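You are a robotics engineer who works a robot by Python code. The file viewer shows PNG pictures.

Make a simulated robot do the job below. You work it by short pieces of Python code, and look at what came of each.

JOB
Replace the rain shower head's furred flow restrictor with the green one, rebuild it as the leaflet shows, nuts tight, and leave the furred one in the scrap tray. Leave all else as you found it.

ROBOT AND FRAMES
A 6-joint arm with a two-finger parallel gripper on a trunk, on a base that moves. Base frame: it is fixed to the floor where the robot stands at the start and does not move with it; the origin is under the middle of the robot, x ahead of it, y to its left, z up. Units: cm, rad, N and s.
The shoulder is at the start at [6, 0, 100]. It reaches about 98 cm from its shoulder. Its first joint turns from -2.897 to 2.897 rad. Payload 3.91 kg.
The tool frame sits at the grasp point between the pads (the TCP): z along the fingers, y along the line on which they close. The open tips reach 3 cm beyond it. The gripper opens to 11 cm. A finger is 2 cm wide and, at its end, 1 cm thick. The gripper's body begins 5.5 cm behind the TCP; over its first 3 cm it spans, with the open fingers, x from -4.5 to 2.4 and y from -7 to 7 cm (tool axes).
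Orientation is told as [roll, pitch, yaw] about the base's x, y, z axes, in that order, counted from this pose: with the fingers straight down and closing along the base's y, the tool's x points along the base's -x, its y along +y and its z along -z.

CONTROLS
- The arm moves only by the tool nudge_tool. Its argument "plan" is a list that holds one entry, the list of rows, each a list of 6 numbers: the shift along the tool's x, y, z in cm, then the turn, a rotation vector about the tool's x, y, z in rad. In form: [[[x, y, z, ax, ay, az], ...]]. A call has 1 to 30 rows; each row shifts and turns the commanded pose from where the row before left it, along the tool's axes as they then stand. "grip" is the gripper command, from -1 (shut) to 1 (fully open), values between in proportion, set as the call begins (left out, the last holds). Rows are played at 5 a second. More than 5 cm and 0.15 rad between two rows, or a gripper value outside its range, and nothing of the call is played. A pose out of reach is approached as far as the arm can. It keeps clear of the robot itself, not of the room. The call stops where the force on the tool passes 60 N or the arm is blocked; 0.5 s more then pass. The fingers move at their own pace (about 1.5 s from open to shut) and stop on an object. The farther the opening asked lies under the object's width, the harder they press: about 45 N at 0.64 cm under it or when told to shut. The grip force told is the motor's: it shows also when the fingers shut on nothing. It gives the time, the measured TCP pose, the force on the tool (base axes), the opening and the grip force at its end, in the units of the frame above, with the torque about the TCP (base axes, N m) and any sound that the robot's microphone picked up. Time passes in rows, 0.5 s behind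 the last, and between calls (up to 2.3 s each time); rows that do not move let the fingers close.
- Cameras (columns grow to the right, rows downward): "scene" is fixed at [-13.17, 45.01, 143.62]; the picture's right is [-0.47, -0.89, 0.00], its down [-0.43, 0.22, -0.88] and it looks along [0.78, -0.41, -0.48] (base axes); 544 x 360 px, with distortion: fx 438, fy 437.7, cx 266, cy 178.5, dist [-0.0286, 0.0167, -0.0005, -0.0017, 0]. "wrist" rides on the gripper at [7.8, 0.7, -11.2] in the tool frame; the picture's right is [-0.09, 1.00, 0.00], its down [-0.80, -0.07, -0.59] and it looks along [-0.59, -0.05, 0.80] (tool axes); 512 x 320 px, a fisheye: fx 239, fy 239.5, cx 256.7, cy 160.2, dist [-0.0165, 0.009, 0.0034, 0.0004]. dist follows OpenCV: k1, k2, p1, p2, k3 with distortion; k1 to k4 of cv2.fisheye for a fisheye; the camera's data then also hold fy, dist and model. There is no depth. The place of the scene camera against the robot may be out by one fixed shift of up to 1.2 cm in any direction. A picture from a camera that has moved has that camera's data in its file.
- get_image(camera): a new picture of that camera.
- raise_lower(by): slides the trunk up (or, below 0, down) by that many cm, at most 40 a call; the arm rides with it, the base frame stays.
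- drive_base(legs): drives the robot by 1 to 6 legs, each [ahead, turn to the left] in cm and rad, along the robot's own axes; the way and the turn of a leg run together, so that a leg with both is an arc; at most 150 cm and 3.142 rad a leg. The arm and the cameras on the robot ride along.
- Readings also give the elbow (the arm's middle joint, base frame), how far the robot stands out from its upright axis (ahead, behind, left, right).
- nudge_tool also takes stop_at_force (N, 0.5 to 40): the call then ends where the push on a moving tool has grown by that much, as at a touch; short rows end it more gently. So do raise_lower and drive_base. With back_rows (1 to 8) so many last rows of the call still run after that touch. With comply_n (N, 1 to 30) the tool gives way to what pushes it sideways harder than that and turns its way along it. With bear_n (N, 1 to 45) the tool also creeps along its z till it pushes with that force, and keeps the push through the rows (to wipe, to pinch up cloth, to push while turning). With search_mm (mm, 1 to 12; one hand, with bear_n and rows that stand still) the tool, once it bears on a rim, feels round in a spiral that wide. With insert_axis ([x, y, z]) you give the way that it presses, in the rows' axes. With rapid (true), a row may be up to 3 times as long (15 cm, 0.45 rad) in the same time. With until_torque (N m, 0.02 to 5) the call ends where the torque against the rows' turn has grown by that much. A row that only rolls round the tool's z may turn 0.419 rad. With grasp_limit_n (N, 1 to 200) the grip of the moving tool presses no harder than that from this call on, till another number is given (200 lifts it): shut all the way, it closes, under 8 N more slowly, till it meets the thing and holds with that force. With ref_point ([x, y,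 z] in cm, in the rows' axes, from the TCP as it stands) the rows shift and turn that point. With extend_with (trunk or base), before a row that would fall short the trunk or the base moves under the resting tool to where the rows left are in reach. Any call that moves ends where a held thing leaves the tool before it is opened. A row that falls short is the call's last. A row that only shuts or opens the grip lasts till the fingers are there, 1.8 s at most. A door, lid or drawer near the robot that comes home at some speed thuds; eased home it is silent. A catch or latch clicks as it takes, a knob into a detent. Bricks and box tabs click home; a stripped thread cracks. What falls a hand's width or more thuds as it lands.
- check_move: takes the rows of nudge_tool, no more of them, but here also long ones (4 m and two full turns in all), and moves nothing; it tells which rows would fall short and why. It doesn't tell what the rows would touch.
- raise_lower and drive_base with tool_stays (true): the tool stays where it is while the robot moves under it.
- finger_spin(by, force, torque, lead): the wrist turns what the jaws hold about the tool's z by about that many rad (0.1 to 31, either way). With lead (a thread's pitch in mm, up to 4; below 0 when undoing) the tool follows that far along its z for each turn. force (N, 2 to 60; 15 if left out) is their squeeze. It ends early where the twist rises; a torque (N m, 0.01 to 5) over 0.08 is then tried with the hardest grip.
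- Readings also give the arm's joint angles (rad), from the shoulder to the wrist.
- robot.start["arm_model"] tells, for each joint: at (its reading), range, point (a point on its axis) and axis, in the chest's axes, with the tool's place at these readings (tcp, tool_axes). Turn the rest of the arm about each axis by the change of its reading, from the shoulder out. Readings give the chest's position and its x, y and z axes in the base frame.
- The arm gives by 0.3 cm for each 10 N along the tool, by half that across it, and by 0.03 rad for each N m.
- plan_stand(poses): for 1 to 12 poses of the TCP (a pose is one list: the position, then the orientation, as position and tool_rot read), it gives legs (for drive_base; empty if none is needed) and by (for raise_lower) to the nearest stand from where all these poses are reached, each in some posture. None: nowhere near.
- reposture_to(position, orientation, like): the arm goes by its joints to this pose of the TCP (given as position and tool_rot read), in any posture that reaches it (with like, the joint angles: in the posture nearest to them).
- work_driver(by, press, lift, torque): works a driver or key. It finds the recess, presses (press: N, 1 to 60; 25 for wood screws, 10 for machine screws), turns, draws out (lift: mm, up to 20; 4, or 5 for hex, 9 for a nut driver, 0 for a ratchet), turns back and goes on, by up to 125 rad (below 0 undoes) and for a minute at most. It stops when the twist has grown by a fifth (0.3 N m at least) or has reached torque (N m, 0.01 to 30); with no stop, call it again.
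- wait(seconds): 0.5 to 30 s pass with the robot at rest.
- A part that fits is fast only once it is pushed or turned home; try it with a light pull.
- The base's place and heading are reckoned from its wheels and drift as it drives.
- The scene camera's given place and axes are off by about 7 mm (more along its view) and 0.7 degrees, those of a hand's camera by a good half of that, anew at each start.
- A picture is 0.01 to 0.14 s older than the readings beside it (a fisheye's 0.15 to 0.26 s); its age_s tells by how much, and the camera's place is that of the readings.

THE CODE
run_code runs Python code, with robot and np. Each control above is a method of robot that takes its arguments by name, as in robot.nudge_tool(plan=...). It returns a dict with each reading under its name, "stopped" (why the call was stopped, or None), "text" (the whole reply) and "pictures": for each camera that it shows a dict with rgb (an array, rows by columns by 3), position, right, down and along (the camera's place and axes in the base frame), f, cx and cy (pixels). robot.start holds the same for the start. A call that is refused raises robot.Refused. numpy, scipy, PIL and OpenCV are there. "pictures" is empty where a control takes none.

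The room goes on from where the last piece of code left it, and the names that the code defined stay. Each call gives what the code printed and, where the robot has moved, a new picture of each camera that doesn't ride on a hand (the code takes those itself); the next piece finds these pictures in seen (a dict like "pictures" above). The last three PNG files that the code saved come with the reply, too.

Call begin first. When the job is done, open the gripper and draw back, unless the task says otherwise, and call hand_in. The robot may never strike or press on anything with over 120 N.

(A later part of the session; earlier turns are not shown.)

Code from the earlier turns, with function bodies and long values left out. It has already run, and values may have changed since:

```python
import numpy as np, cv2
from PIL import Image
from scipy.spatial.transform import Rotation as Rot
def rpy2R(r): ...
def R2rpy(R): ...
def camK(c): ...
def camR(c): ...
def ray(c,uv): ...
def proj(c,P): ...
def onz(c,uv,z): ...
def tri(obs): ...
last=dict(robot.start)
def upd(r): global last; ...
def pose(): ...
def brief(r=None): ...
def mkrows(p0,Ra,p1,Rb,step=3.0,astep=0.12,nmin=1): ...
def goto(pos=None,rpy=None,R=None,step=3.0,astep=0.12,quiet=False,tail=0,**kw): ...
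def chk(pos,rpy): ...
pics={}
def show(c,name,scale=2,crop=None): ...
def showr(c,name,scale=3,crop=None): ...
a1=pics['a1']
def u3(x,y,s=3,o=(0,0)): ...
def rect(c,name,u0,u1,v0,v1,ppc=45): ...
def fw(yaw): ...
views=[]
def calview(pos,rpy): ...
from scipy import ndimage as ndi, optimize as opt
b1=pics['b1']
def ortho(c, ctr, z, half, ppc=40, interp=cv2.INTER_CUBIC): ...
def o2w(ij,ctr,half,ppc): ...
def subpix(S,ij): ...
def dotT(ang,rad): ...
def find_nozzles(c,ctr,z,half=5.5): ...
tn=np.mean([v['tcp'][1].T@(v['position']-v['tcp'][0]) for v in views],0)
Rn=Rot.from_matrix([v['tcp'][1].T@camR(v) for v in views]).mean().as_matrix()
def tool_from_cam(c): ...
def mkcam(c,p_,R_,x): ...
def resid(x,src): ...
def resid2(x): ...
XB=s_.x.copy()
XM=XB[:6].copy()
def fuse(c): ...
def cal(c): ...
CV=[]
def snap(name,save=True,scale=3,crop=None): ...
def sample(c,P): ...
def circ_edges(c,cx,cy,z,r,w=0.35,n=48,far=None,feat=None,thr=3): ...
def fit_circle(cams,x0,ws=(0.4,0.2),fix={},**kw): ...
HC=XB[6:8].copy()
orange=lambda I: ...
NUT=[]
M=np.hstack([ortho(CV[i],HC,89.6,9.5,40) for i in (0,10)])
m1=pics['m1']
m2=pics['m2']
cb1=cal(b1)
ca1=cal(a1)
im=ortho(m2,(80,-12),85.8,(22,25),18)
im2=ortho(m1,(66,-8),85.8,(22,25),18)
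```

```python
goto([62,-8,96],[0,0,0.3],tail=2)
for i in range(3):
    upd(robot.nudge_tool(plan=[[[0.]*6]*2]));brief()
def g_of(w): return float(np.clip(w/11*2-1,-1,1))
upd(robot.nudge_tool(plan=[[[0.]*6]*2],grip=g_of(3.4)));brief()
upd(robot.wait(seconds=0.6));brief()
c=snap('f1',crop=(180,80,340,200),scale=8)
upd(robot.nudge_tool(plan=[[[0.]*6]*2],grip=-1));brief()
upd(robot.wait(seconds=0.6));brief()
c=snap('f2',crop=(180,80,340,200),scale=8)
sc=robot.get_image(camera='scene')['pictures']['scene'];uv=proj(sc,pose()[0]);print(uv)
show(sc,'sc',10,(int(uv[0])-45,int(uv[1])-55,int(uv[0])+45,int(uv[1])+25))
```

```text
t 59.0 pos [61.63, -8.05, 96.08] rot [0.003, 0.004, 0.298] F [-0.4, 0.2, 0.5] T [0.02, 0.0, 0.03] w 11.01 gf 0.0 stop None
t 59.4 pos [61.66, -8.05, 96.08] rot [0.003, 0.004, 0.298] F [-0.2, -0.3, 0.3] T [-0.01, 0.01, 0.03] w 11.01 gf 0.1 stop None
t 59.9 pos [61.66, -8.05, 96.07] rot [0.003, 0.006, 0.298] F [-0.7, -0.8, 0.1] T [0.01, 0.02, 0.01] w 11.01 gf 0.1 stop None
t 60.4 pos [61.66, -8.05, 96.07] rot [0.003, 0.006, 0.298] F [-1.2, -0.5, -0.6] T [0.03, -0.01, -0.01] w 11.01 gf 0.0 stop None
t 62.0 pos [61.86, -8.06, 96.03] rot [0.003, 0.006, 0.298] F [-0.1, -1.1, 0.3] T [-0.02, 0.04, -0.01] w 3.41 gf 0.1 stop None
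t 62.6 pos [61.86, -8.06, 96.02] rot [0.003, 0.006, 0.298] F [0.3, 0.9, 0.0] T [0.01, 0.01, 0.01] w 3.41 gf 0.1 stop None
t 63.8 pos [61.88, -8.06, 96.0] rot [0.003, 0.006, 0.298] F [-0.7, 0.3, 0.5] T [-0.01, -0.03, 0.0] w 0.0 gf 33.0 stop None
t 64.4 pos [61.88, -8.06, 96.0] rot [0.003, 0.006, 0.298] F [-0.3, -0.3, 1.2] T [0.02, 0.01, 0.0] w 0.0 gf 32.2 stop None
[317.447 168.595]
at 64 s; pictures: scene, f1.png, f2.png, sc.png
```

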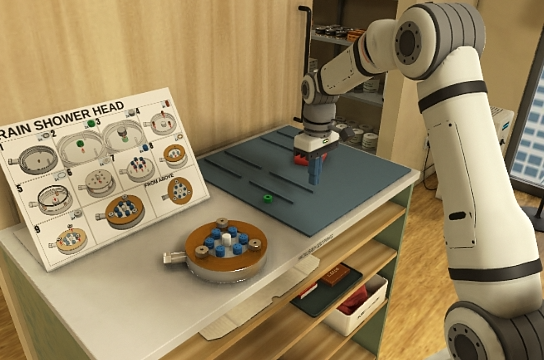

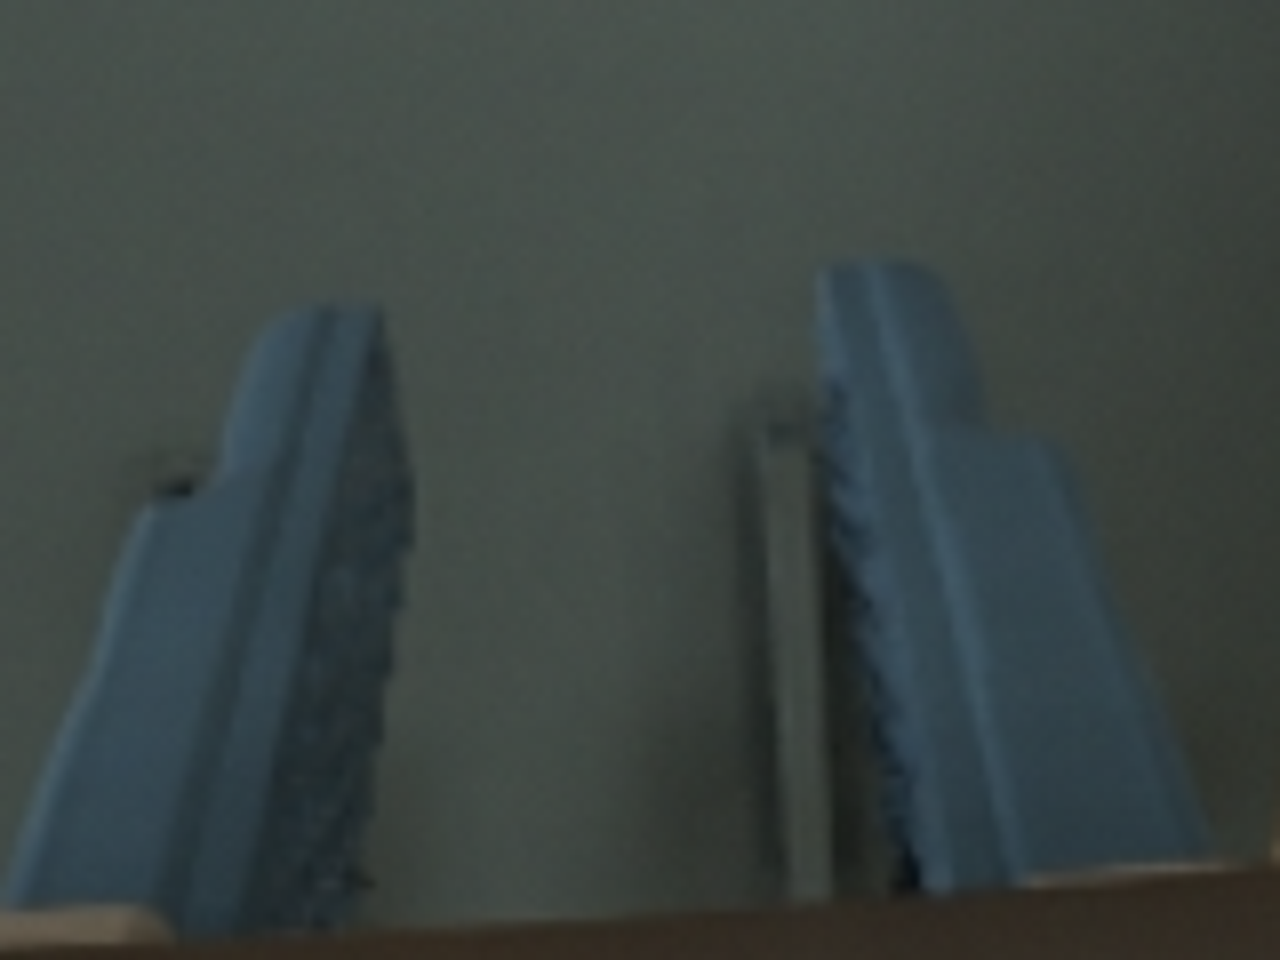

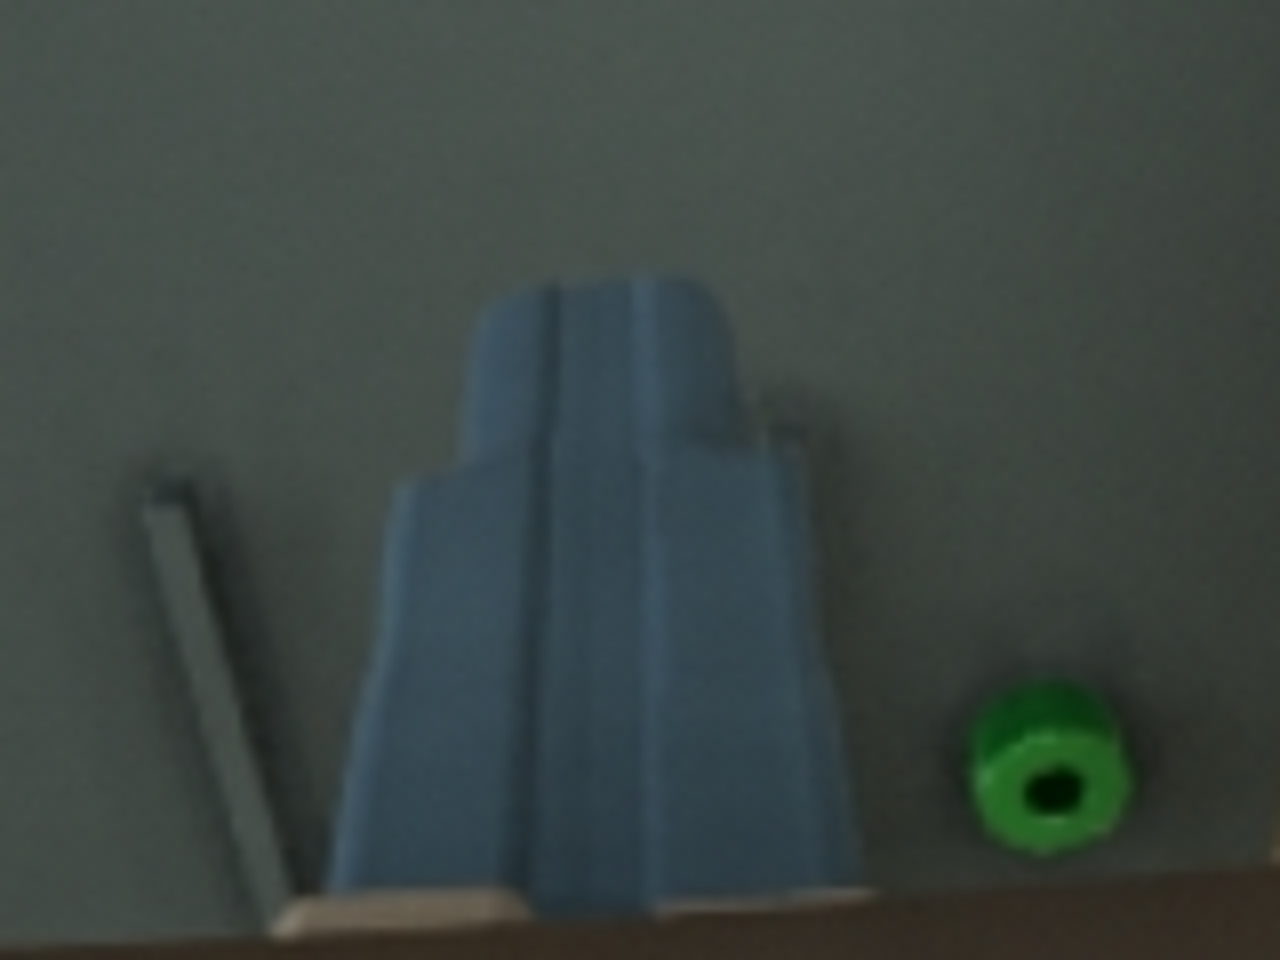

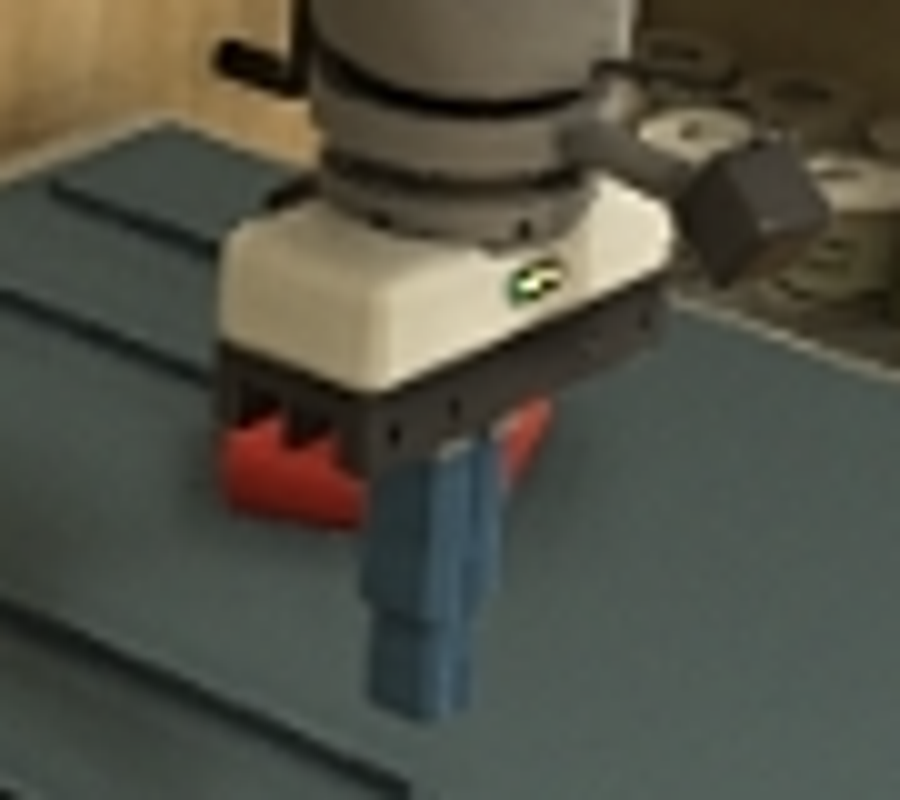

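```python
def toolcam(c=None):
    d=mkcam(c or pics['f1'],np.zeros(3),np.eye(3),XM);return d
TC=toolcam()
def to3(uv,s,o): return (np.array(uv)-np.array(o)+0.5)*s-0.5
for P in [(1,0,3),(1,-1.705,3),(1,1.705,3),(-1,-1.705,3),(-1,1.705,3),(1,-1,3),(1,1,3),(1,0,0)]:
    print(P,to3(proj(TC,P),8,(180,80)))
for P in [(1,-5.5,3),(-1,-5.5,3),(1,5.5,3),(-1,5.5,3)]:
    print(P,to3(proj(TC,P),3,(0,0)))
goto([61,-8,90],[0,0,0.3],tail=3)
def down(d,f=3,step=0.1,**kw):
    n=int(np.ceil(abs(d)/step));p0,R=pose()
    v=R.T@np.array([0,0,-d/n])
    for i in range(0,n,30):
        r=upd(robot.nudge_tool(plan=[[[*map(float,v),0,0,0]]*min(30,n-i)],stop_at_force=f,**kw))
        if r['stopped']: break
    brief();return r
r=down(2.2,3);print(r['text'])
upd(robot.wait(seconds=1));brief()
```

```text
(1, 0, 3) [595.934 276.609]
(1, -1.705, 3) [388.942 295.373]
(1, 1.705, 3) [805.327 260.712]
(-1, -1.705, 3) [423.4   500.659]
(-1, 1.705, 3) [814.472 470.267]
(1, -1, 3) [473.914 287.302]
(1, 1, 3) [718.787 266.906]
(1, 0, 0) [592.533 466.947]
(1, -5.5, 3) [524.606 368.709]
(-1, -5.5, 3) [545.864 441.18 ]
(1, 5.5, 3) [1010.157  328.605]
(-1, 5.5, 3) [1003.673  405.711]
t 65.7 pos [60.94, -8.13, 90.0] rot [-0.004, -0.002, 0.309] F [0.4, 0.0, -0.1] T [0.01, -0.01, -0.01] w 0.0 gf 32.6 stop None
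t 69.4 pos [60.92, -7.99, 88.78] rot [-0.004, -0.002, 0.309] F [-0.6, 0.1, 1.5] T [0.01, 0.0, 0.04] w 0.0 gf 32.4 stop stopped in row 16: the force on the tool changed by as much as was asked; the commanded pose now lies on the row's line, as far along as the tool got
clock: 69.4
position: [60.92, -7.99, 88.78]
tool_rot: [-0.004, -0.002, 0.309]
wrist_force: [-0.6, 0.1, 1.5]
torque: [0.01, 0.0, 0.04]
width: 0.0
finger_force: 32.4
joint angles: [0.145, 0.588, 0.0, 1.705, -0.005, 0.845, -0.449]
elbow: [31.06, -3.67, 131.1]
joints allow a turn about the tool's z of: [3.316, -2.443]
trunk travel left (down, up): [-42.3, 18.7]
robot x, y, heading: [0.1, 0.58, -0.001]
stands out: [66.1, 26.0, 26.3, 26.3]
chest position: [-0.14, 0.01, 99.76]
chest axes: [[1.0, 0.0001, -0.0001], [-0.0001, 1.0, 0.0], [0.0001, 0.0, 1.0]]
stopped in row 16: the force on the tool changed by as much as was asked; the commanded pose now lies on the row's line, as far along as the tool got
t 70.4 pos [60.92, -7.99, 88.78] rot [-0.004, -0.002, 0.309] F [-0.8, 0.4, 1.7] T [-0.02, -0.02, 0.0] w 0.0 gf 32.4 stop None
at 70 s; pictures: scene
```

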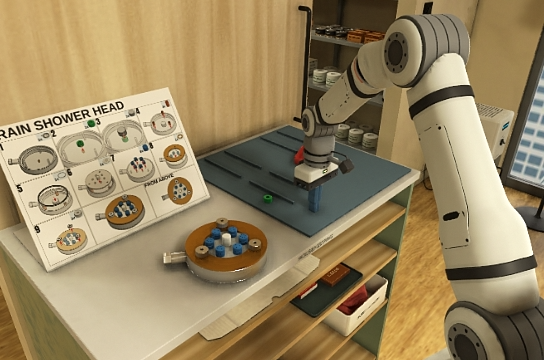

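```python
def settle(n=4):
    upd(robot.nudge_tool(plan=[[[0.]*6]*n]));return last
def fine(pos,rpy,tol=0.05,it=3,quiet=False,**kw):
    goto(pos,rpy,tail=5,quiet=True,**kw)
    for i in range(it):
        p_,R_=pose();e=np.array(pos)-p_;er=Rot.from_matrix(R_.T@rpy2R(rpy)).as_rotvec()
        if np.linalg.norm(e)<tol and np.linalg.norm(er)<0.004: break
        goto(pos,rpy,tail=5,quiet=True)
    if not quiet: brief()
NA=[-0.2535,1.8405,-2.3480]
NP=[HC+6.22*fw(a) for a in NA];print(NP)
goto([61,-8,97],[0,0,0.3],quiet=True)
goto([*NP[0],97],[0,0,NA[0]],quiet=True)
fine([*NP[0],94],[0,0,NA[0]])
r=down(1.2,2.5,step=0.05)
upd(robot.wait(seconds=1));brief()
goto([*NP[0],94.2],[0,0,NA[0]],quiet=True)
upd(robot.nudge_tool(plan=[[[0.]*6]*2],grip=g_of(3.5)))
fine([*NP[0],94.0],[0,0,NA[0]])
c=snap('n0',crop=(150,30,360,200),scale=6)
print(fit_circle([c],NUT[0],ws=(0.3,0.2),feat=orange,far=1,fix={2:90.26}))
```

```text
[array([60.54 , 16.546]), array([52.862, 24.101]), array([50.157, 13.672])]
t 79.0 pos [60.53, 16.57, 94.04] rot [0.004, -0.004, -0.246] F [-0.2, 0.1, -0.8] T [0.02, 0.01, 0.0] w 0.0 gf 32.6 stop None
t 82.5 pos [60.69, 16.45, 93.44] rot [0.004, -0.003, -0.246] F [-0.7, 0.3, 1.2] T [-0.02, 0.03, -0.03] w 0.0 gf 32.1 stop stopped in row 15: the force on the tool changed by as much as was asked; the commanded pose now lies on the row's line, as far along as the tool got
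t 83.5 pos [60.7, 16.45, 93.44] rot [0.004, -0.004, -0.246] F [0.0, -0.3, 1.0] T [0.0, 0.03, 0.0] w 0.0 gf 32.3 stop None
t 90.5 pos [60.36, 16.69, 94.18] rot [-0.006, -0.001, -0.251] F [0.8, 0.0, -0.2] T [0.0, 0.02, -0.01] w 3.5 gf 0.0 stop None
(array([60.499, 16.541, 90.26 ,  1.337]), 27, np.float64(0.017))
at 91 s; pictures: scene, n0.png
```

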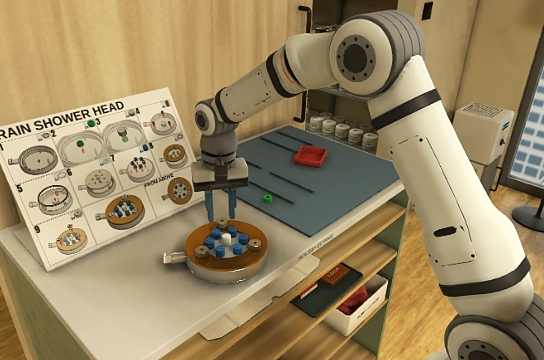

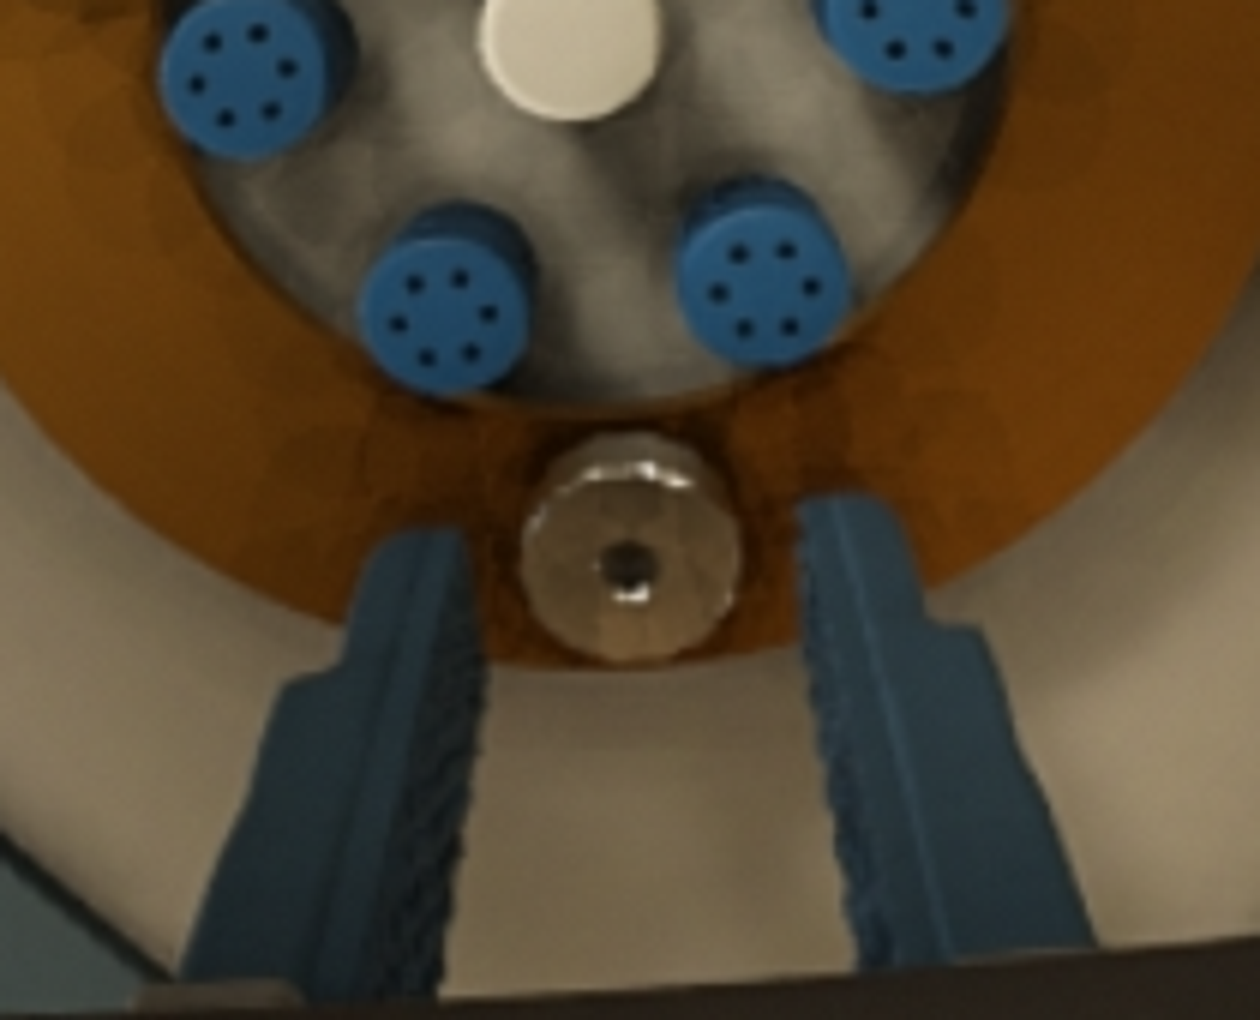

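```python
def mv(d,n=1,tail=0,rot=(0,0,0),**kw):
    p0,R=pose();v=R.T@np.array(d,float)/n;w=R.T@np.array(rot,float)/n
    return upd(robot.nudge_tool(plan=[[[*map(float,v),*map(float,w)]]*n+[[0.]*6]*tail],**kw))
def lg(s=''): print(s,last['clock'],last['position'],last['tool_rot'],last['joint angles'],last['chest position'])
mv([0,0,1],2);lg('up')
for i in range(4): upd(robot.wait(seconds=1));lg('w')
for i in range(2): settle(5);lg('z')
for d in (0.1,0.1,0.1,0.1,-0.1,-0.1,-0.1,-0.1):
    mv([d,0,0],1,2);lg('x%+.1f'%d);upd(robot.wait(seconds=2));lg('   w')
for d in (0.1,0.1,0.1,-0.1,-0.1,-0.1):
    mv([0,d,0],1,2);lg('y%+.1f'%d);upd(robot.wait(seconds=2));lg('   w')
```

```text
up 91.3 [60.39, 16.6, 94.97] [-0.006, -0.001, -0.251] [-0.298, 0.538, 0.0, 1.602, -0.005, 1.004, 0.553] [-0.14, 0.01, 99.76]
w 92.3 [60.4, 16.6, 94.98] [-0.006, -0.001, -0.251] [-0.298, 0.538, 0.0, 1.6, -0.005, 1.004, 0.553] [-0.13, 0.01, 99.76]
w 93.3 [60.39, 16.6, 94.97] [-0.006, -0.001, -0.251] [-0.298, 0.538, 0.0, 1.6, -0.005, 1.004, 0.553] [-0.13, 0.01, 99.76]
w 94.3 [60.39, 16.6, 94.97] [-0.006, -0.001, -0.251] [-0.298, 0.538, 0.0, 1.6, -0.005, 1.004, 0.553] [-0.13, 0.01, 99.76]
w 95.3 [60.39, 16.6, 94.97] [-0.006, -0.001, -0.251] [-0.298, 0.538, 0.0, 1.6, -0.005, 1.004, 0.553] [-0.13, 0.01, 99.76]
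z 96.3 [60.39, 16.6, 94.97] [-0.006, -0.001, -0.251] [-0.298, 0.538, 0.0, 1.6, -0.005, 1.004, 0.553] [-0.13, 0.01, 99.76]
z 97.4 [60.39, 16.6, 94.97] [-0.006, -0.001, -0.251] [-0.298, 0.538, 0.0, 1.6, -0.005, 1.004, 0.553] [-0.13, 0.01, 99.76]
x+0.1 98.1 [60.39, 16.6, 94.97] [-0.006, -0.001, -0.251] [-0.298, 0.538, 0.0, 1.6, -0.005, 1.004, 0.553] [-0.13, 0.01, 99.76]
   w 100.1 [60.4, 16.6, 94.98] [-0.006, -0.001, -0.251] [-0.298, 0.538, 0.0, 1.6, -0.005, 1.004, 0.553] [-0.13, 0.01, 99.76]
x+0.1 100.8 [60.53, 16.7, 95.01] [-0.006, -0.001, -0.251] [-0.298, 0.541, 0.0, 1.595, -0.005, 1.007, 0.553] [-0.13, 0.01, 99.76]
   w 102.8 [60.53, 16.71, 95.01] [-0.006, -0.001, -0.251] [-0.298, 0.541, 0.0, 1.595, -0.005, 1.005, 0.553] [-0.13, 0.01, 99.76]
x+0.1 103.5 [60.76, 16.6, 95.04] [-0.006, -0.001, -0.251] [-0.297, 0.543, 0.0, 1.592, -0.005, 1.009, 0.552] [-0.13, 0.01, 99.76]
   w 105.5 [60.77, 16.6, 95.04] [-0.006, -0.001, -0.251] [-0.297, 0.543, 0.0, 1.592, -0.005, 1.009, 0.552] [-0.13, 0.01, 99.76]
x+0.1 106.2 [60.8, 16.81, 94.94] [-0.006, -0.001, -0.251] [-0.298, 0.545, 0.0, 1.588, -0.005, 1.011, 0.553] [-0.13, 0.01, 99.76]
   w 108.2 [60.8, 16.81, 94.93] [-0.006, -0.001, -0.251] [-0.298, 0.545, 0.0, 1.588, -0.005, 1.011, 0.553] [-0.13, 0.01, 99.76]
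x-0.1 108.9 [60.74, 16.7, 95.15] [-0.006, -0.001, -0.251] [-0.297, 0.543, 0.0, 1.59, -0.005, 1.011, 0.552] [-0.13, 0.02, 99.76]
   w 110.9 [60.75, 16.71, 95.14] [-0.006, -0.001, -0.251] [-0.297, 0.543, 0.0, 1.59, -0.005, 1.011, 0.552] [-0.13, 0.01, 99.76]
x-0.1 111.6 [60.63, 16.74, 94.94] [-0.006, -0.001, -0.251] [-0.298, 0.543, 0.0, 1.592, -0.005, 1.009, 0.553] [-0.13, 0.01, 99.76]
   w 113.6 [60.62, 16.74, 94.94] [-0.006, -0.001, -0.251] [-0.298, 0.543, 0.0, 1.592, -0.005, 1.009, 0.553] [-0.13, 0.01, 99.76]
x-0.1 114.3 [60.47, 16.67, 94.99] [-0.006, -0.001, -0.251] [-0.298, 0.539, 0.0, 1.597, -0.005, 1.005, 0.553] [-0.13, 0.01, 99.76]
   w 116.3 [60.47, 16.67, 94.99] [-0.006, -0.001, -0.251] [-0.298, 0.539, 0.0, 1.597, -0.005, 1.005, 0.553] [-0.13, 0.01, 99.76]
x-0.1 117.0 [60.44, 16.65, 94.95] [-0.006, -0.001, -0.251] [-0.298, 0.538, 0.0, 1.602, -0.005, 1.004, 0.553] [-0.13, 0.01, 99.76]
   w 119.0 [60.43, 16.64, 94.96] [-0.006, -0.001, -0.251] [-0.298, 0.538, 0.0, 1.602, -0.005, 1.004, 0.553] [-0.13, 0.01, 99.76]
y+0.1 119.7 [60.44, 16.74, 95.14] [-0.006, -0.001, -0.251] [-0.3, 0.538, 0.0, 1.6, -0.005, 1.005, 0.555] [-0.13, 0.01, 99.76]
   w 121.7 [60.44, 16.74, 95.13] [-0.006, -0.001, -0.251] [-0.3, 0.538, 0.0, 1.6, -0.005, 1.005, 0.555] [-0.13, 0.01, 99.76]
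y+0.1 122.4 [60.44, 16.74, 95.14] [-0.006, -0.001, -0.251] [-0.3, 0.538, 0.0, 1.6, -0.005, 1.005, 0.555] [-0.13, 0.01, 99.76]
   w 124.4 [60.44, 16.74, 95.14] [-0.006, -0.001, -0.251] [-0.3, 0.538, 0.0, 1.6, -0.005, 1.005, 0.555] [-0.13, 0.01, 99.76]
y+0.1 125.1 [60.46, 17.04, 94.95] [-0.006, -0.001, -0.251] [-0.304, 0.539, 0.0, 1.597, -0.005, 1.005, 0.559] [-0.14, 0.01, 99.76]
   w 127.1 [60.46, 17.05, 94.95] [-0.006, -0.001, -0.251] [-0.304, 0.539, 0.0, 1.597, -0.005, 1.005, 0.559] [-0.13, 0.01, 99.76]
y-0.1 127.8 [60.54, 16.86, 95.0] [-0.006, -0.001, -0.251] [-0.302, 0.539, 0.0, 1.597, -0.005, 1.007, 0.557] [-0.13, 0.02, 99.76]
   w 129.8 [60.54, 16.85, 95.0] [-0.006, -0.001, -0.251] [-0.302, 0.539, 0.0, 1.597, -0.005, 1.007, 0.557] [-0.13, 0.01, 99.76]
y-0.1 130.5 [60.41, 16.73, 95.07] [-0.006, -0.001, -0.251] [-0.3, 0.538, 0.0, 1.599, -0.005, 1.005, 0.555] [-0.13, 0.02, 99.76]
   w 132.5 [60.41, 16.73, 95.07] [-0.006, -0.001, -0.251] [-0.3, 0.538, 0.0, 1.599, -0.005, 1.005, 0.555] [-0.13, 0.01, 99.76]
y-0.1 133.2 [60.38, 16.6, 95.02] [-0.006, -0.001, -0.251] [-0.298, 0.538, 0.0, 1.6, -0.005, 1.004, 0.553] [-0.13, 0.02, 99.76]
   w 135.2 [60.38, 16.6, 95.03] [-0.006, -0.001, -0.251] [-0.298, 0.538, 0.0, 1.6, -0.005, 1.005, 0.553] [-0.13, 0.01, 99.76]
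at 135 s; pictures: scene
```

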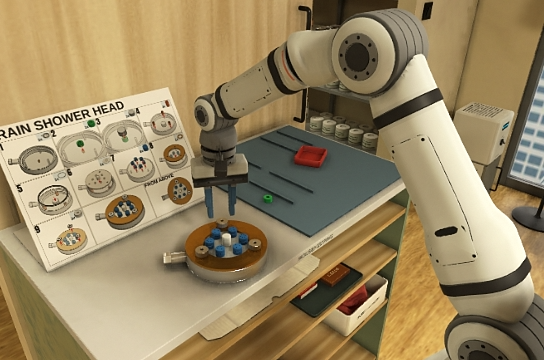

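```python
class KF: pass
K=KF()
def kreset():
    K.p,K.R=pose();K.P=np.diag([0.08**2]*3+[0.005**2]*3);K.lastp=K.p.copy()
def skew(v): return np.array([[0,-v[2],v[1]],[v[2],0,-v[0]],[-v[1],v[0],0]])
def kpred(rows):
    for r in rows:
        d=K.R@np.array(r[:3]);K.p=K.p+d;K.R=K.R@Rot.from_rotvec(r[3:]).as_matrix()
        F=np.eye(6);F[:3,3:]=-skew(d);K.P=F@K.P@F.T
    K.P+=np.diag([0.006**2]*3+[0.0001**2]*3)
K.load=0.
def kupd():
    p_,R_=pose();F=np.array(last['wrist_force'])
    if np.linalg.norm(p_-K.lastp)<0.04: return
    K.lastp=p_.copy()
    sp=0.075+0.03*max(0,np.linalg.norm(F)-1.5);so=0.005+0.03*max(0,np.linalg.norm(last['torque'])-0.05)
    y=np.r_[p_-K.p,Rot.from_matrix(R_@K.R.T).as_rotvec()]
    if np.linalg.norm(y[:3])>0.45+3*(sp-0.075)+3*np.sqrt(np.trace(K.P[:3,:3])) or np.linalg.norm(y[3:])>0.03+3*np.sqrt(np.trace(K.P[3:,3:])):
        print('KF mismatch',y);K.P+=np.diag([1.]*3+[0.05**2]*3)
    G=K.P@np.linalg.inv(K.P+np.diag([sp**2]*3+[so**2]*3));dx=G@y
    K.p=K.p+dx[:3];K.R=Rot.from_rotvec(dx[3:]).as_matrix()@K.R;K.P=(np.eye(6)-G)@K.P
def nud(rows,**kw):
    rows=[list(map(float,r)) for r in rows]
    p0,R0_=K.p.copy(),K.R.copy()
    r=upd(robot.nudge_tool(plan=[rows],**kw))
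    kpred(rows)
    odd=r['stopped'] or 'out of reach' in r['text'] or any(k in kw for k in('bear_n','comply_n','search_mm'))
    if odd:
        pm,Rm=pose();d=K.p-p0;w=Rot.from_matrix(K.R@R0_.T).as_rotvec()
        simple=r['stopped'] and not any(k in kw for k in('bear_n','comply_n','search_mm')) and np.linalg.norm(w)<0.02 and np.linalg.norm(d)>1e-3
        if simple:
            u=d/np.linalg.norm(d);K.p=K.p+u*((pm-K.p)@u);K.P[:3,:3]+=np.outer(u,u)*0.1**2
        else: kreset()
        if 'out of reach' in r['text']: print(r['text'])
    else: kupd()
    extra=[l for l in r['text'].split('\n') if any(w in l.lower() for w in('sound','heard','click','thud','crack','left the','micro'))]
    if extra: print('>>',extra)
    return r
Z6=[0.]*6
def go(pos=None,yaw=None,rpy=None,step=3.0,astep=0.12,tail=2,quiet=False,**kw):
    p1=K.p if pos is None else np.array(pos,float)
    Rb=rpy2R(rpy) if rpy is not None else (K.R if yaw is None else rpy2R([0,0,yaw]))
    rows=mkrows(K.p,K.R,p1,Rb,step,astep)+[Z6]*tail
    for i in range(0,len(rows),30):
        r=nud(rows[i:i+30],**kw)
        if r['stopped']: break
    if not quiet: brief()
    return r
def rel(d,step=1.0,**kw): return go(K.p+np.array(d,float),step=step,**kw)
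def grip(w,n=2,**kw):
    r=nud([Z6]*n,grip=-1. if w is None else g_of(w),**kw);return r
def rest(s=1.0,quiet=False):
    upd(robot.wait(seconds=s))
    if not quiet: brief()
    return np.array(last['wrist_force']),np.array(last['torque'])
def kyaw(): return R2rpy(K.R)[2]
kreset()
for d in ([0,0,1.5],[1,0,0],[0,1,0],[-2,0,0],[0,-2,0],[1,0,0],[0,1,0],[0,0,-0.5]):
    go(K.p+d,NA[0],quiet=True);print(K.p,R2rpy(K.R),np.array(last['position'])-K.p,last['tool_rot'])
go([*NP[0],94.0],NA[0]);print(K.p,np.sqrt(np.diag(K.P)))
c=snap('n0',save=False)
x=fit_circle([c],NUT[0],ws=(0.3,0.2),feat=orange,far=1,fix={2:90.26});print(x)
p_,R_=c['tcp'];print('nut in tool',R_.T@(x[0][:3]-p_))
```

```text
[60.37  16.613 96.551] [ 0.004  0.001 -0.252] [-0.01   0.017  0.019] [0.008, 0.003, -0.251]
[61.384 16.576 96.565] [-0.001  0.    -0.255] [ 0.026 -0.066  0.025] [-0.002, 0.001, -0.257]
[61.384 17.59  96.568] [-0.     0.    -0.254] [-0.004  0.04   0.012] [-0.002, 0.001, -0.257]
[59.396 17.591 96.56 ] [-0.     0.    -0.254] [ 0.044 -0.001 -0.03 ] [-0.001, 0.001, -0.257]
[59.421 15.626 96.57 ] [-0.     0.001 -0.254] [0.119 0.154 0.04 ] [-0.001, 0.003, -0.257]
[60.41  15.618 96.562] [-0.     0.    -0.254] [-0.06  -0.038 -0.042] [-0.001, 0.003, -0.257]
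[60.398 16.627 96.57 ] [-0.     0.    -0.254] [-0.078  0.053  0.05 ] [-0.002, 0.003, -0.257]
[60.399 16.617 96.102] [-0.     0.    -0.254] [ 0.011 -0.067  0.218] [-0.002, 0.003, -0.257]
t 142.2 pos [60.68, 16.42, 94.08] rot [-0.002, 0.003, -0.257] F [0.2, 0.0, 0.6] T [0.02, 0.01, -0.01] w 3.5 gf 0.0 stop None
[60.557 16.531 94.01 ] [0.026 0.026 0.026 0.002 0.002 0.002]
(array([60.58 , 16.399, 90.26 ,  1.338]), 27, np.float64(0.014))
nut in tool [ 0.057 -0.028  3.852]
at 142 s; pictures: scene
```

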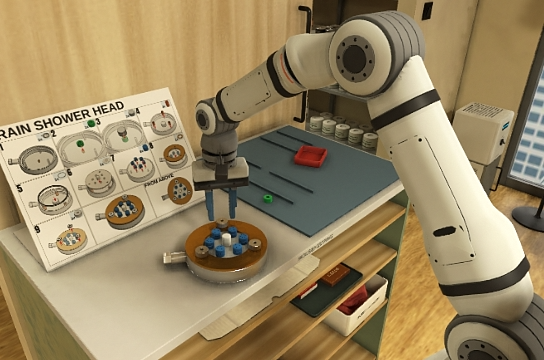

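```python
def snap(name,save=True,scale=3,crop=None,useK=True):
    c=dict(robot.get_image(camera='wrist')['pictures']['wrist']); c['tcp']=pose()
    p_,R_=fuse(c)
    if useK and np.linalg.norm(p_-K.p)<0.3 and np.trace(K.P[:3,:3])<3*0.05**2: p_=0.65*K.p+0.35*p_
    d=mkcam(c,p_,R_,XM);d['tcp']=(p_,R_);d['raw']=c;d['width']=last['width'];d['K']=(K.p.copy(),K.R.copy()); pics[name]=d
    if save: show(d,name,scale,crop)
    return d
go([*NP[0],92.3],NA[0],step=0.4,stop_at_force=4)
F0,T0=rest(1)
grip(None,n=3,grasp_limit_n=200);brief()
rest(1)
for i in range(8):
    r=nud([[0,0,0,0,0,-0.015],Z6]);print(round(kyaw()-NA[0],3),r['tool_rot'],r['torque'],r['wrist_force'],r['width'],r['finger_force'])
c=snap('n0',crop=(150,30,360,200),scale=5)
```

```text
t 143.7 pos [60.52, 16.59, 92.22] rot [-0.002, 0.003, -0.257] F [-0.1, 0.2, 0.2] T [0.01, 0.02, 0.0] w 3.5 gf 0.0 stop None
t 144.7 pos [60.53, 16.6, 92.23] rot [-0.002, 0.003, -0.257] F [-0.1, -0.4, -0.8] T [0.0, 0.03, 0.0] w 3.5 gf 0.0 stop None
t 145.9 pos [60.45, 16.43, 92.31] rot [-0.002, 0.003, -0.257] F [-1.3, -2.7, 0.4] T [-0.01, 0.01, -0.03] w 2.45 gf 45.1 stop None
t 146.9 pos [60.45, 16.43, 92.31] rot [-0.002, 0.003, -0.257] F [-0.4, -2.2, -0.1] T [0.0, 0.0, 0.01] w 2.45 gf 45.0 stop None
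0.014 [-0.004, 0.004, -0.243] [-0.23, 0.09, -0.1] [-1.0, -2.6, 0.9] 2.45 45.0
0.029 [-0.003, 0.003, -0.226] [-0.02, -0.06, -0.06] [-2.0, -2.6, 0.1] 2.45 45.0
0.044 [-0.001, -0.002, -0.213] [-0.09, 0.16, -0.08] [-0.9, -3.7, 0.2] 2.45 45.2
0.059 [-0.001, -0.003, -0.194] [-0.01, 0.05, -0.08] [-2.1, -3.2, -0.1] 2.45 44.8
0.074 [-0.001, -0.002, -0.181] [0.0, 0.0, -0.07] [-2.9, -3.6, 0.8] 2.45 45.4
0.089 [-0.003, -0.001, -0.167] [0.02, -0.05, -0.07] [-2.6, -3.5, 0.0] 2.45 45.5
0.104 [-0.001, -0.002, -0.152] [0.04, -0.05, -0.06] [-3.2, -3.3, 0.2] 2.45 44.8
0.119 [-0.003, -0.001, -0.137] [0.04, -0.01, -0.07] [-2.1, -3.1, 0.3] 2.45 44.8
at 151 s; pictures: scene, n0.png
```

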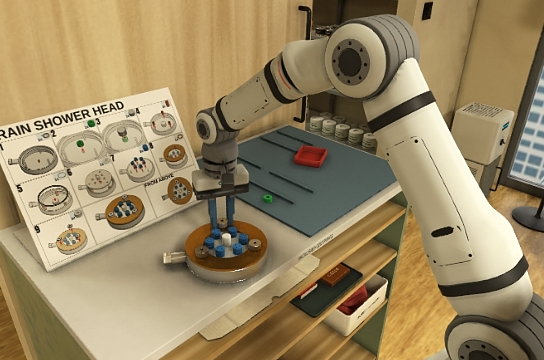

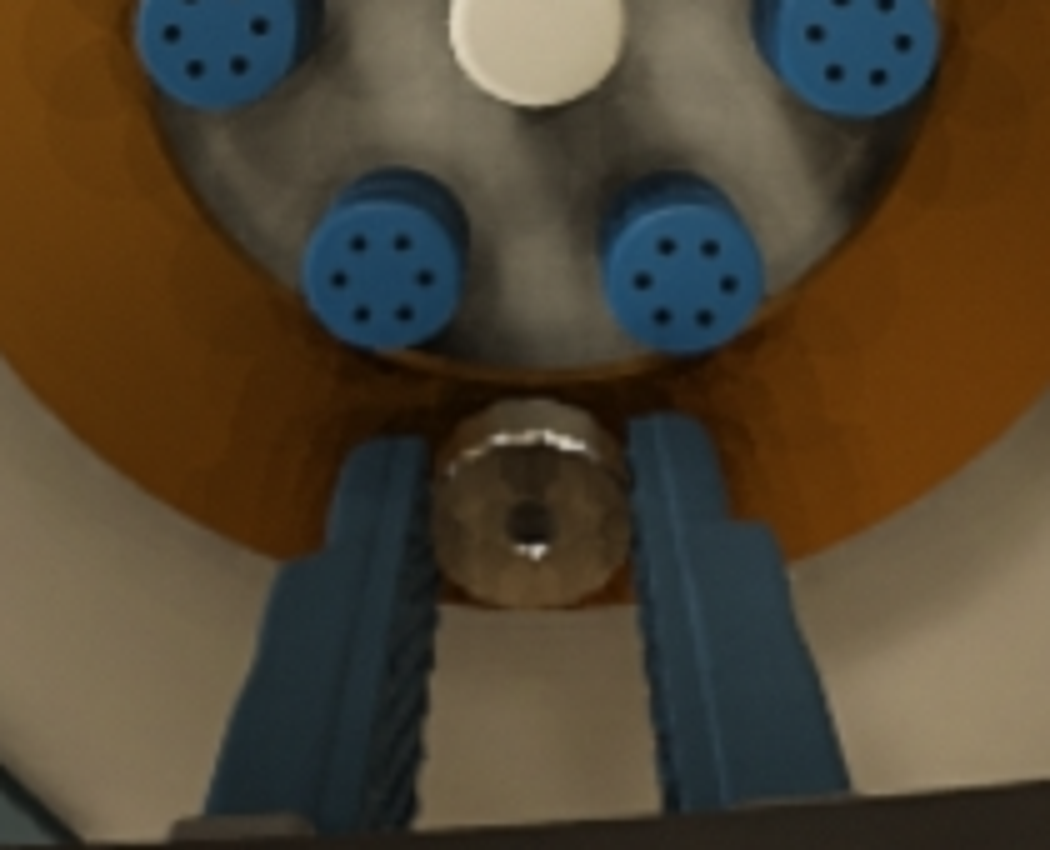

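```python
def turn(a,dz=0,n=None,tail=1,**kw):
    # a>0: counter-clockwise from above (undo); dz up
    n=n or int(np.ceil(abs(a)/0.3))
    return nud([[0,0,-dz/n,0,0,-a/n]]*n+[Z6]*tail,**kw)
rel([-0.035,-0.05,0],quiet=True)
tot=0.12
for i in range(10):
    r=turn((np.pi-0.12)/10,tail=2);tot+=(np.pi-0.12)/10
    print(round(tot,2),r['position'],r['tool_rot'],r['torque'],r['wrist_force'],r['width'],r['stopped'])
    if r['stopped'] or np.linalg.norm(r['wrist_force'])>20: break
rest(1.5)
c=snap('n0b',crop=(150,30,360,200),scale=5)
```

```text
0.42 [60.43, 16.48, 92.32] [-0.003, -0.003, 0.17] [0.03, -0.02, -0.02] [-1.9, 0.5, 0.5] 2.45 None
0.72 [60.53, 16.5, 92.21] [-0.002, -0.002, 0.474] [-0.01, -0.02, -0.06] [-0.9, 2.8, -3.1] 2.45 None
1.03 [60.52, 16.53, 92.22] [-0.001, -0.002, 0.776] [0.01, 0.02, -0.04] [-3.1, 4.1, -0.6] 2.45 None
1.33 [60.49, 16.55, 92.22] [-0.001, -0.002, 1.075] [-0.02, -0.03, -0.03] [-2.9, 3.8, 0.9] 2.45 None
1.63 [60.5, 16.63, 92.3] [-0.003, -0.005, 1.382] [0.02, 0.0, -0.02] [-2.1, 3.0, 0.6] 2.45 None
1.93 [60.47, 16.62, 92.3] [-0.002, -0.004, 1.684] [0.01, -0.06, -0.04] [-2.6, 2.4, 0.6] 2.45 None
2.24 [60.51, 16.61, 92.31] [-0.002, -0.004, 1.986] [0.07, -0.07, -0.04] [-6.3, 1.8, 0.4] 2.45 None
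2.54 [60.49, 16.59, 92.31] [-0.002, -0.008, 2.29] [0.13, 0.22, -0.02] [-4.9, 2.5, 0.0] 2.45 None
2.84 [60.47, 16.57, 92.32] [-0.004, -0.005, 2.589] [0.15, 0.2, -0.02] [-6.0, 2.0, -0.2] 2.45 None
3.14 [60.3, 16.55, 92.31] [-0.002, -0.005, 2.889] [0.13, 0.2, -0.01] [-4.5, 2.0, 0.0] 2.45 None
t 162.6 pos [60.3, 16.55, 92.31] rot [-0.002, -0.005, 2.889] F [-5.2, 2.0, -1.3] T [0.15, 0.17, -0.02] w 2.45 gf 45.2 stop None
at 163 s; pictures: scene, n0b.png
```

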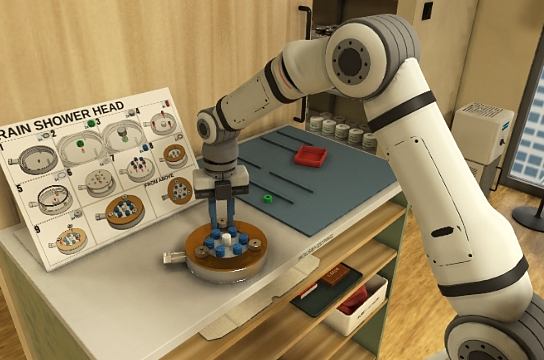

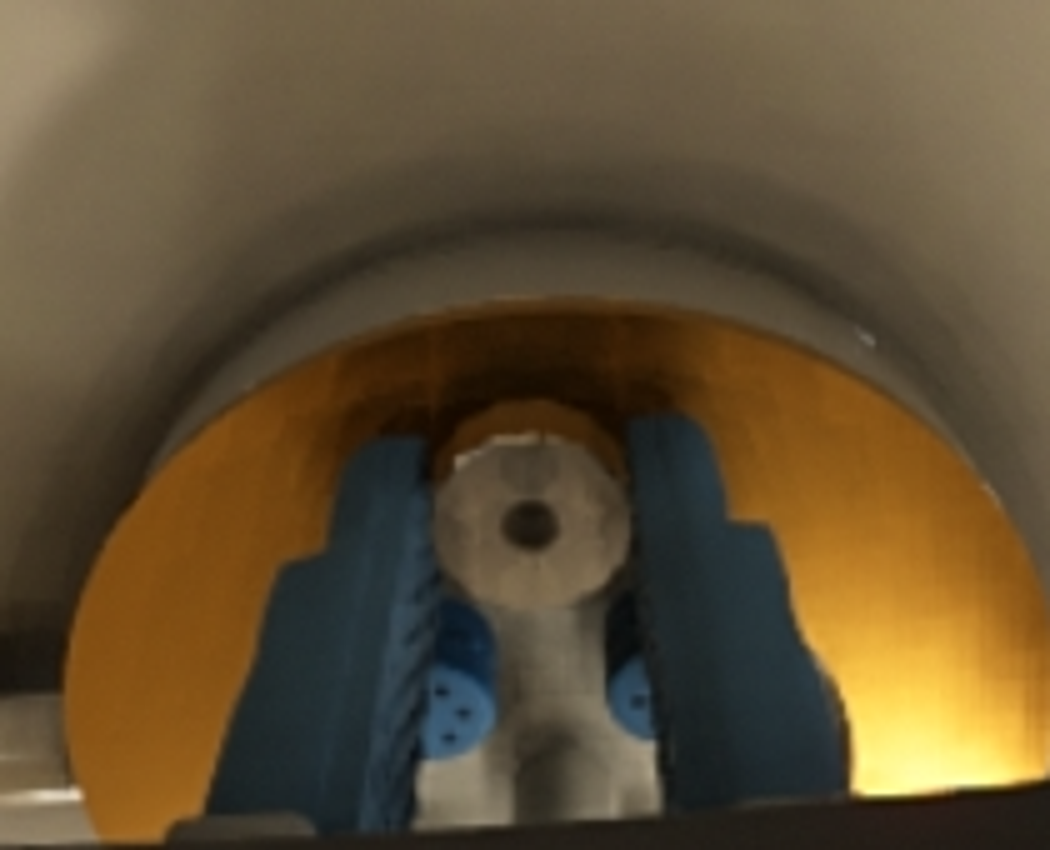

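```python
def pulltest(d=0.25):
    Fa,_=rest(0.6,True)
    rel([0,0,d],step=0.125,tail=1,quiet=True)
    Fb,_=rest(0.6,True)
    return Fa,Fb
def nut_h(c,xy,z0):
    x,n,e=fit_circle([c],[*xy,z0,1.335],ws=(0.3,0.15),far=1,fix={2:z0})
    # slide along the ray until nearest to the known axis
    d=x[:3]-c['position'];t=((np.array(xy)-c['position'][:2])@d[:2])/(d[:2]@d[:2])
    P=c['position']+t*d
    return P,x[3]*t,n,e
Fa,Fb=pulltest();print(Fa,Fb)
rel([0,0,-0.25],quiet=True)
grip(3.4);brief()
go([*NP[0],93.9],step=0.8,tail=0,quiet=True)
turn(-np.pi,n=8);go([*NP[0],93.9],NA[0])
c=snap('n0',crop=(150,30,360,200),scale=5)
print(nut_h(c,NP[0],90.3))
```

```text
[-4.9  1.3  0.2] [-5.2 -0.2 -5.2]
t 166.4 pos [60.33, 16.56, 92.28] rot [-0.002, -0.005, 2.891] F [0.9, -0.1, -0.1] T [-0.02, 0.0, -0.01] w 3.35 gf 0.0 stop None
t 170.8 pos [60.61, 16.55, 93.9] rot [0.0, -0.004, -0.247] F [0.0, 0.1, 0.2] T [-0.01, 0.0, 0.04] w 3.35 gf 0.1 stop None
(array([60.528, 16.512, 90.262]), np.float64(1.304724942624581), 26, np.float64(0.014))
at 171 s; pictures: scene, n0.png
```

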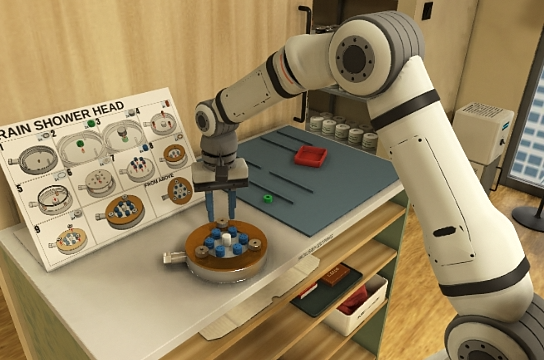

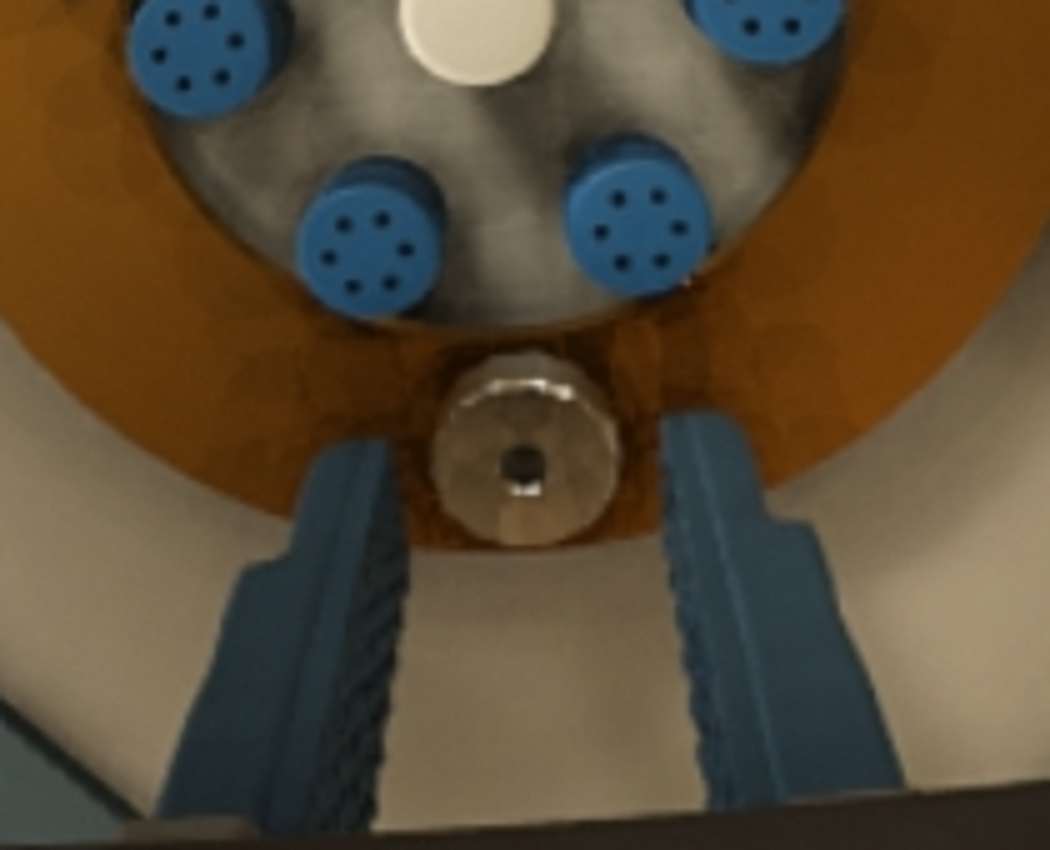

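```python
ST={k:dict(n=0,rise=0.) for k in range(3)};ST[0]['n']=1;ST[0]['rise']=0.05
Y0=[NA[0],NA[1]-np.pi,NA[2]]
def stroke(k,lead=0.05,force=25):
    s=ST[k];z=92.3+s['rise']
    go([*NP[k],z],Y0[k],step=0.5,tail=1,quiet=True,stop_at_force=5)
    if last['stopped']: print('blocked');brief();return 'blocked'
    grip(None,n=2,grasp_limit_n=force)
    F0,T0=rest(0.6,True)
    r=turn(np.pi,dz=lead,n=11)
    if r['stopped']: brief();return 'stopped'
    Fa,Fb=pulltest(0.2)
    s['n']+=1;s['rise']+=lead
    print(k,s['n'],'w',last['width'],'F0',F0,'Fa',Fa,'Fb',Fb,'T',last['torque'])
    if Fb[2]>-1.8:
        rel([0,0,0.12],step=0.06,tail=1,quiet=True);Fc,_=rest(0.6,True);print('  more',Fc)
        if Fc[2]>-2: return 'free'
        rel([0,0,-0.12],tail=0,quiet=True)
    rel([0,0,-0.2],tail=1,quiet=True)
    grip(3.4)
    go([*NP[k],93.75+s['rise']*0.5],step=0.8,tail=0,quiet=True)
    turn(-np.pi,n=8);go([*NP[k],93.9+s['rise']*0.5],Y0[k],quiet=True)
    c=snap('n',save=False);print('   ',nut_h(c,NP[k],90.26+s['rise']))
    return 'on'
for i in range(4):
    res=stroke(0)
    if res!='on': break
print(res)
c=snap('n0',crop=(150,30,360,200),scale=5)
```

```text
0 2 w 2.49 F0 [-0.4 -2.4  1. ] Fa [-3.3 -0.1  0.7] Fb [-3.  -1.1 -3.2] T [0.09, 0.03, 0.01]
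    (array([60.527, 16.511, 90.265]), np.float64(1.2999143956651087), 27, np.float64(0.019))
0 3 w 2.51 F0 [-1.4 -2.8  1.3] Fa [-1.1 -1.4  2.2] Fb [-2.  -2.4 -4. ] T [0.01, -0.04, -0.02]
    (array([60.531, 16.52 , 90.389]), np.float64(1.3122529177084776), 26, np.float64(0.015))
0 4 w 2.51 F0 [-2.1 -3.3 -0.3] Fa [-4.  -2.7  0. ] Fb [-5.4  0.1 -4.7] T [-0.02, 0.18, -0.03]
    (array([60.534, 16.529, 90.466]), np.float64(1.307776458435749), 27, np.float64(0.018))
0 5 w 2.48 F0 [-0.7 -3.5  1. ] Fa [-2.4 -2.2  0.7] Fb [-4.5 -1.6 -3. ] T [0.09, 0.0, 0.04]
    (array([60.542, 16.549, 90.357]), np.float64(1.3251914090368526), 27, np.float64(0.011))
on
at 221 s; pictures: scene, n0.png
```

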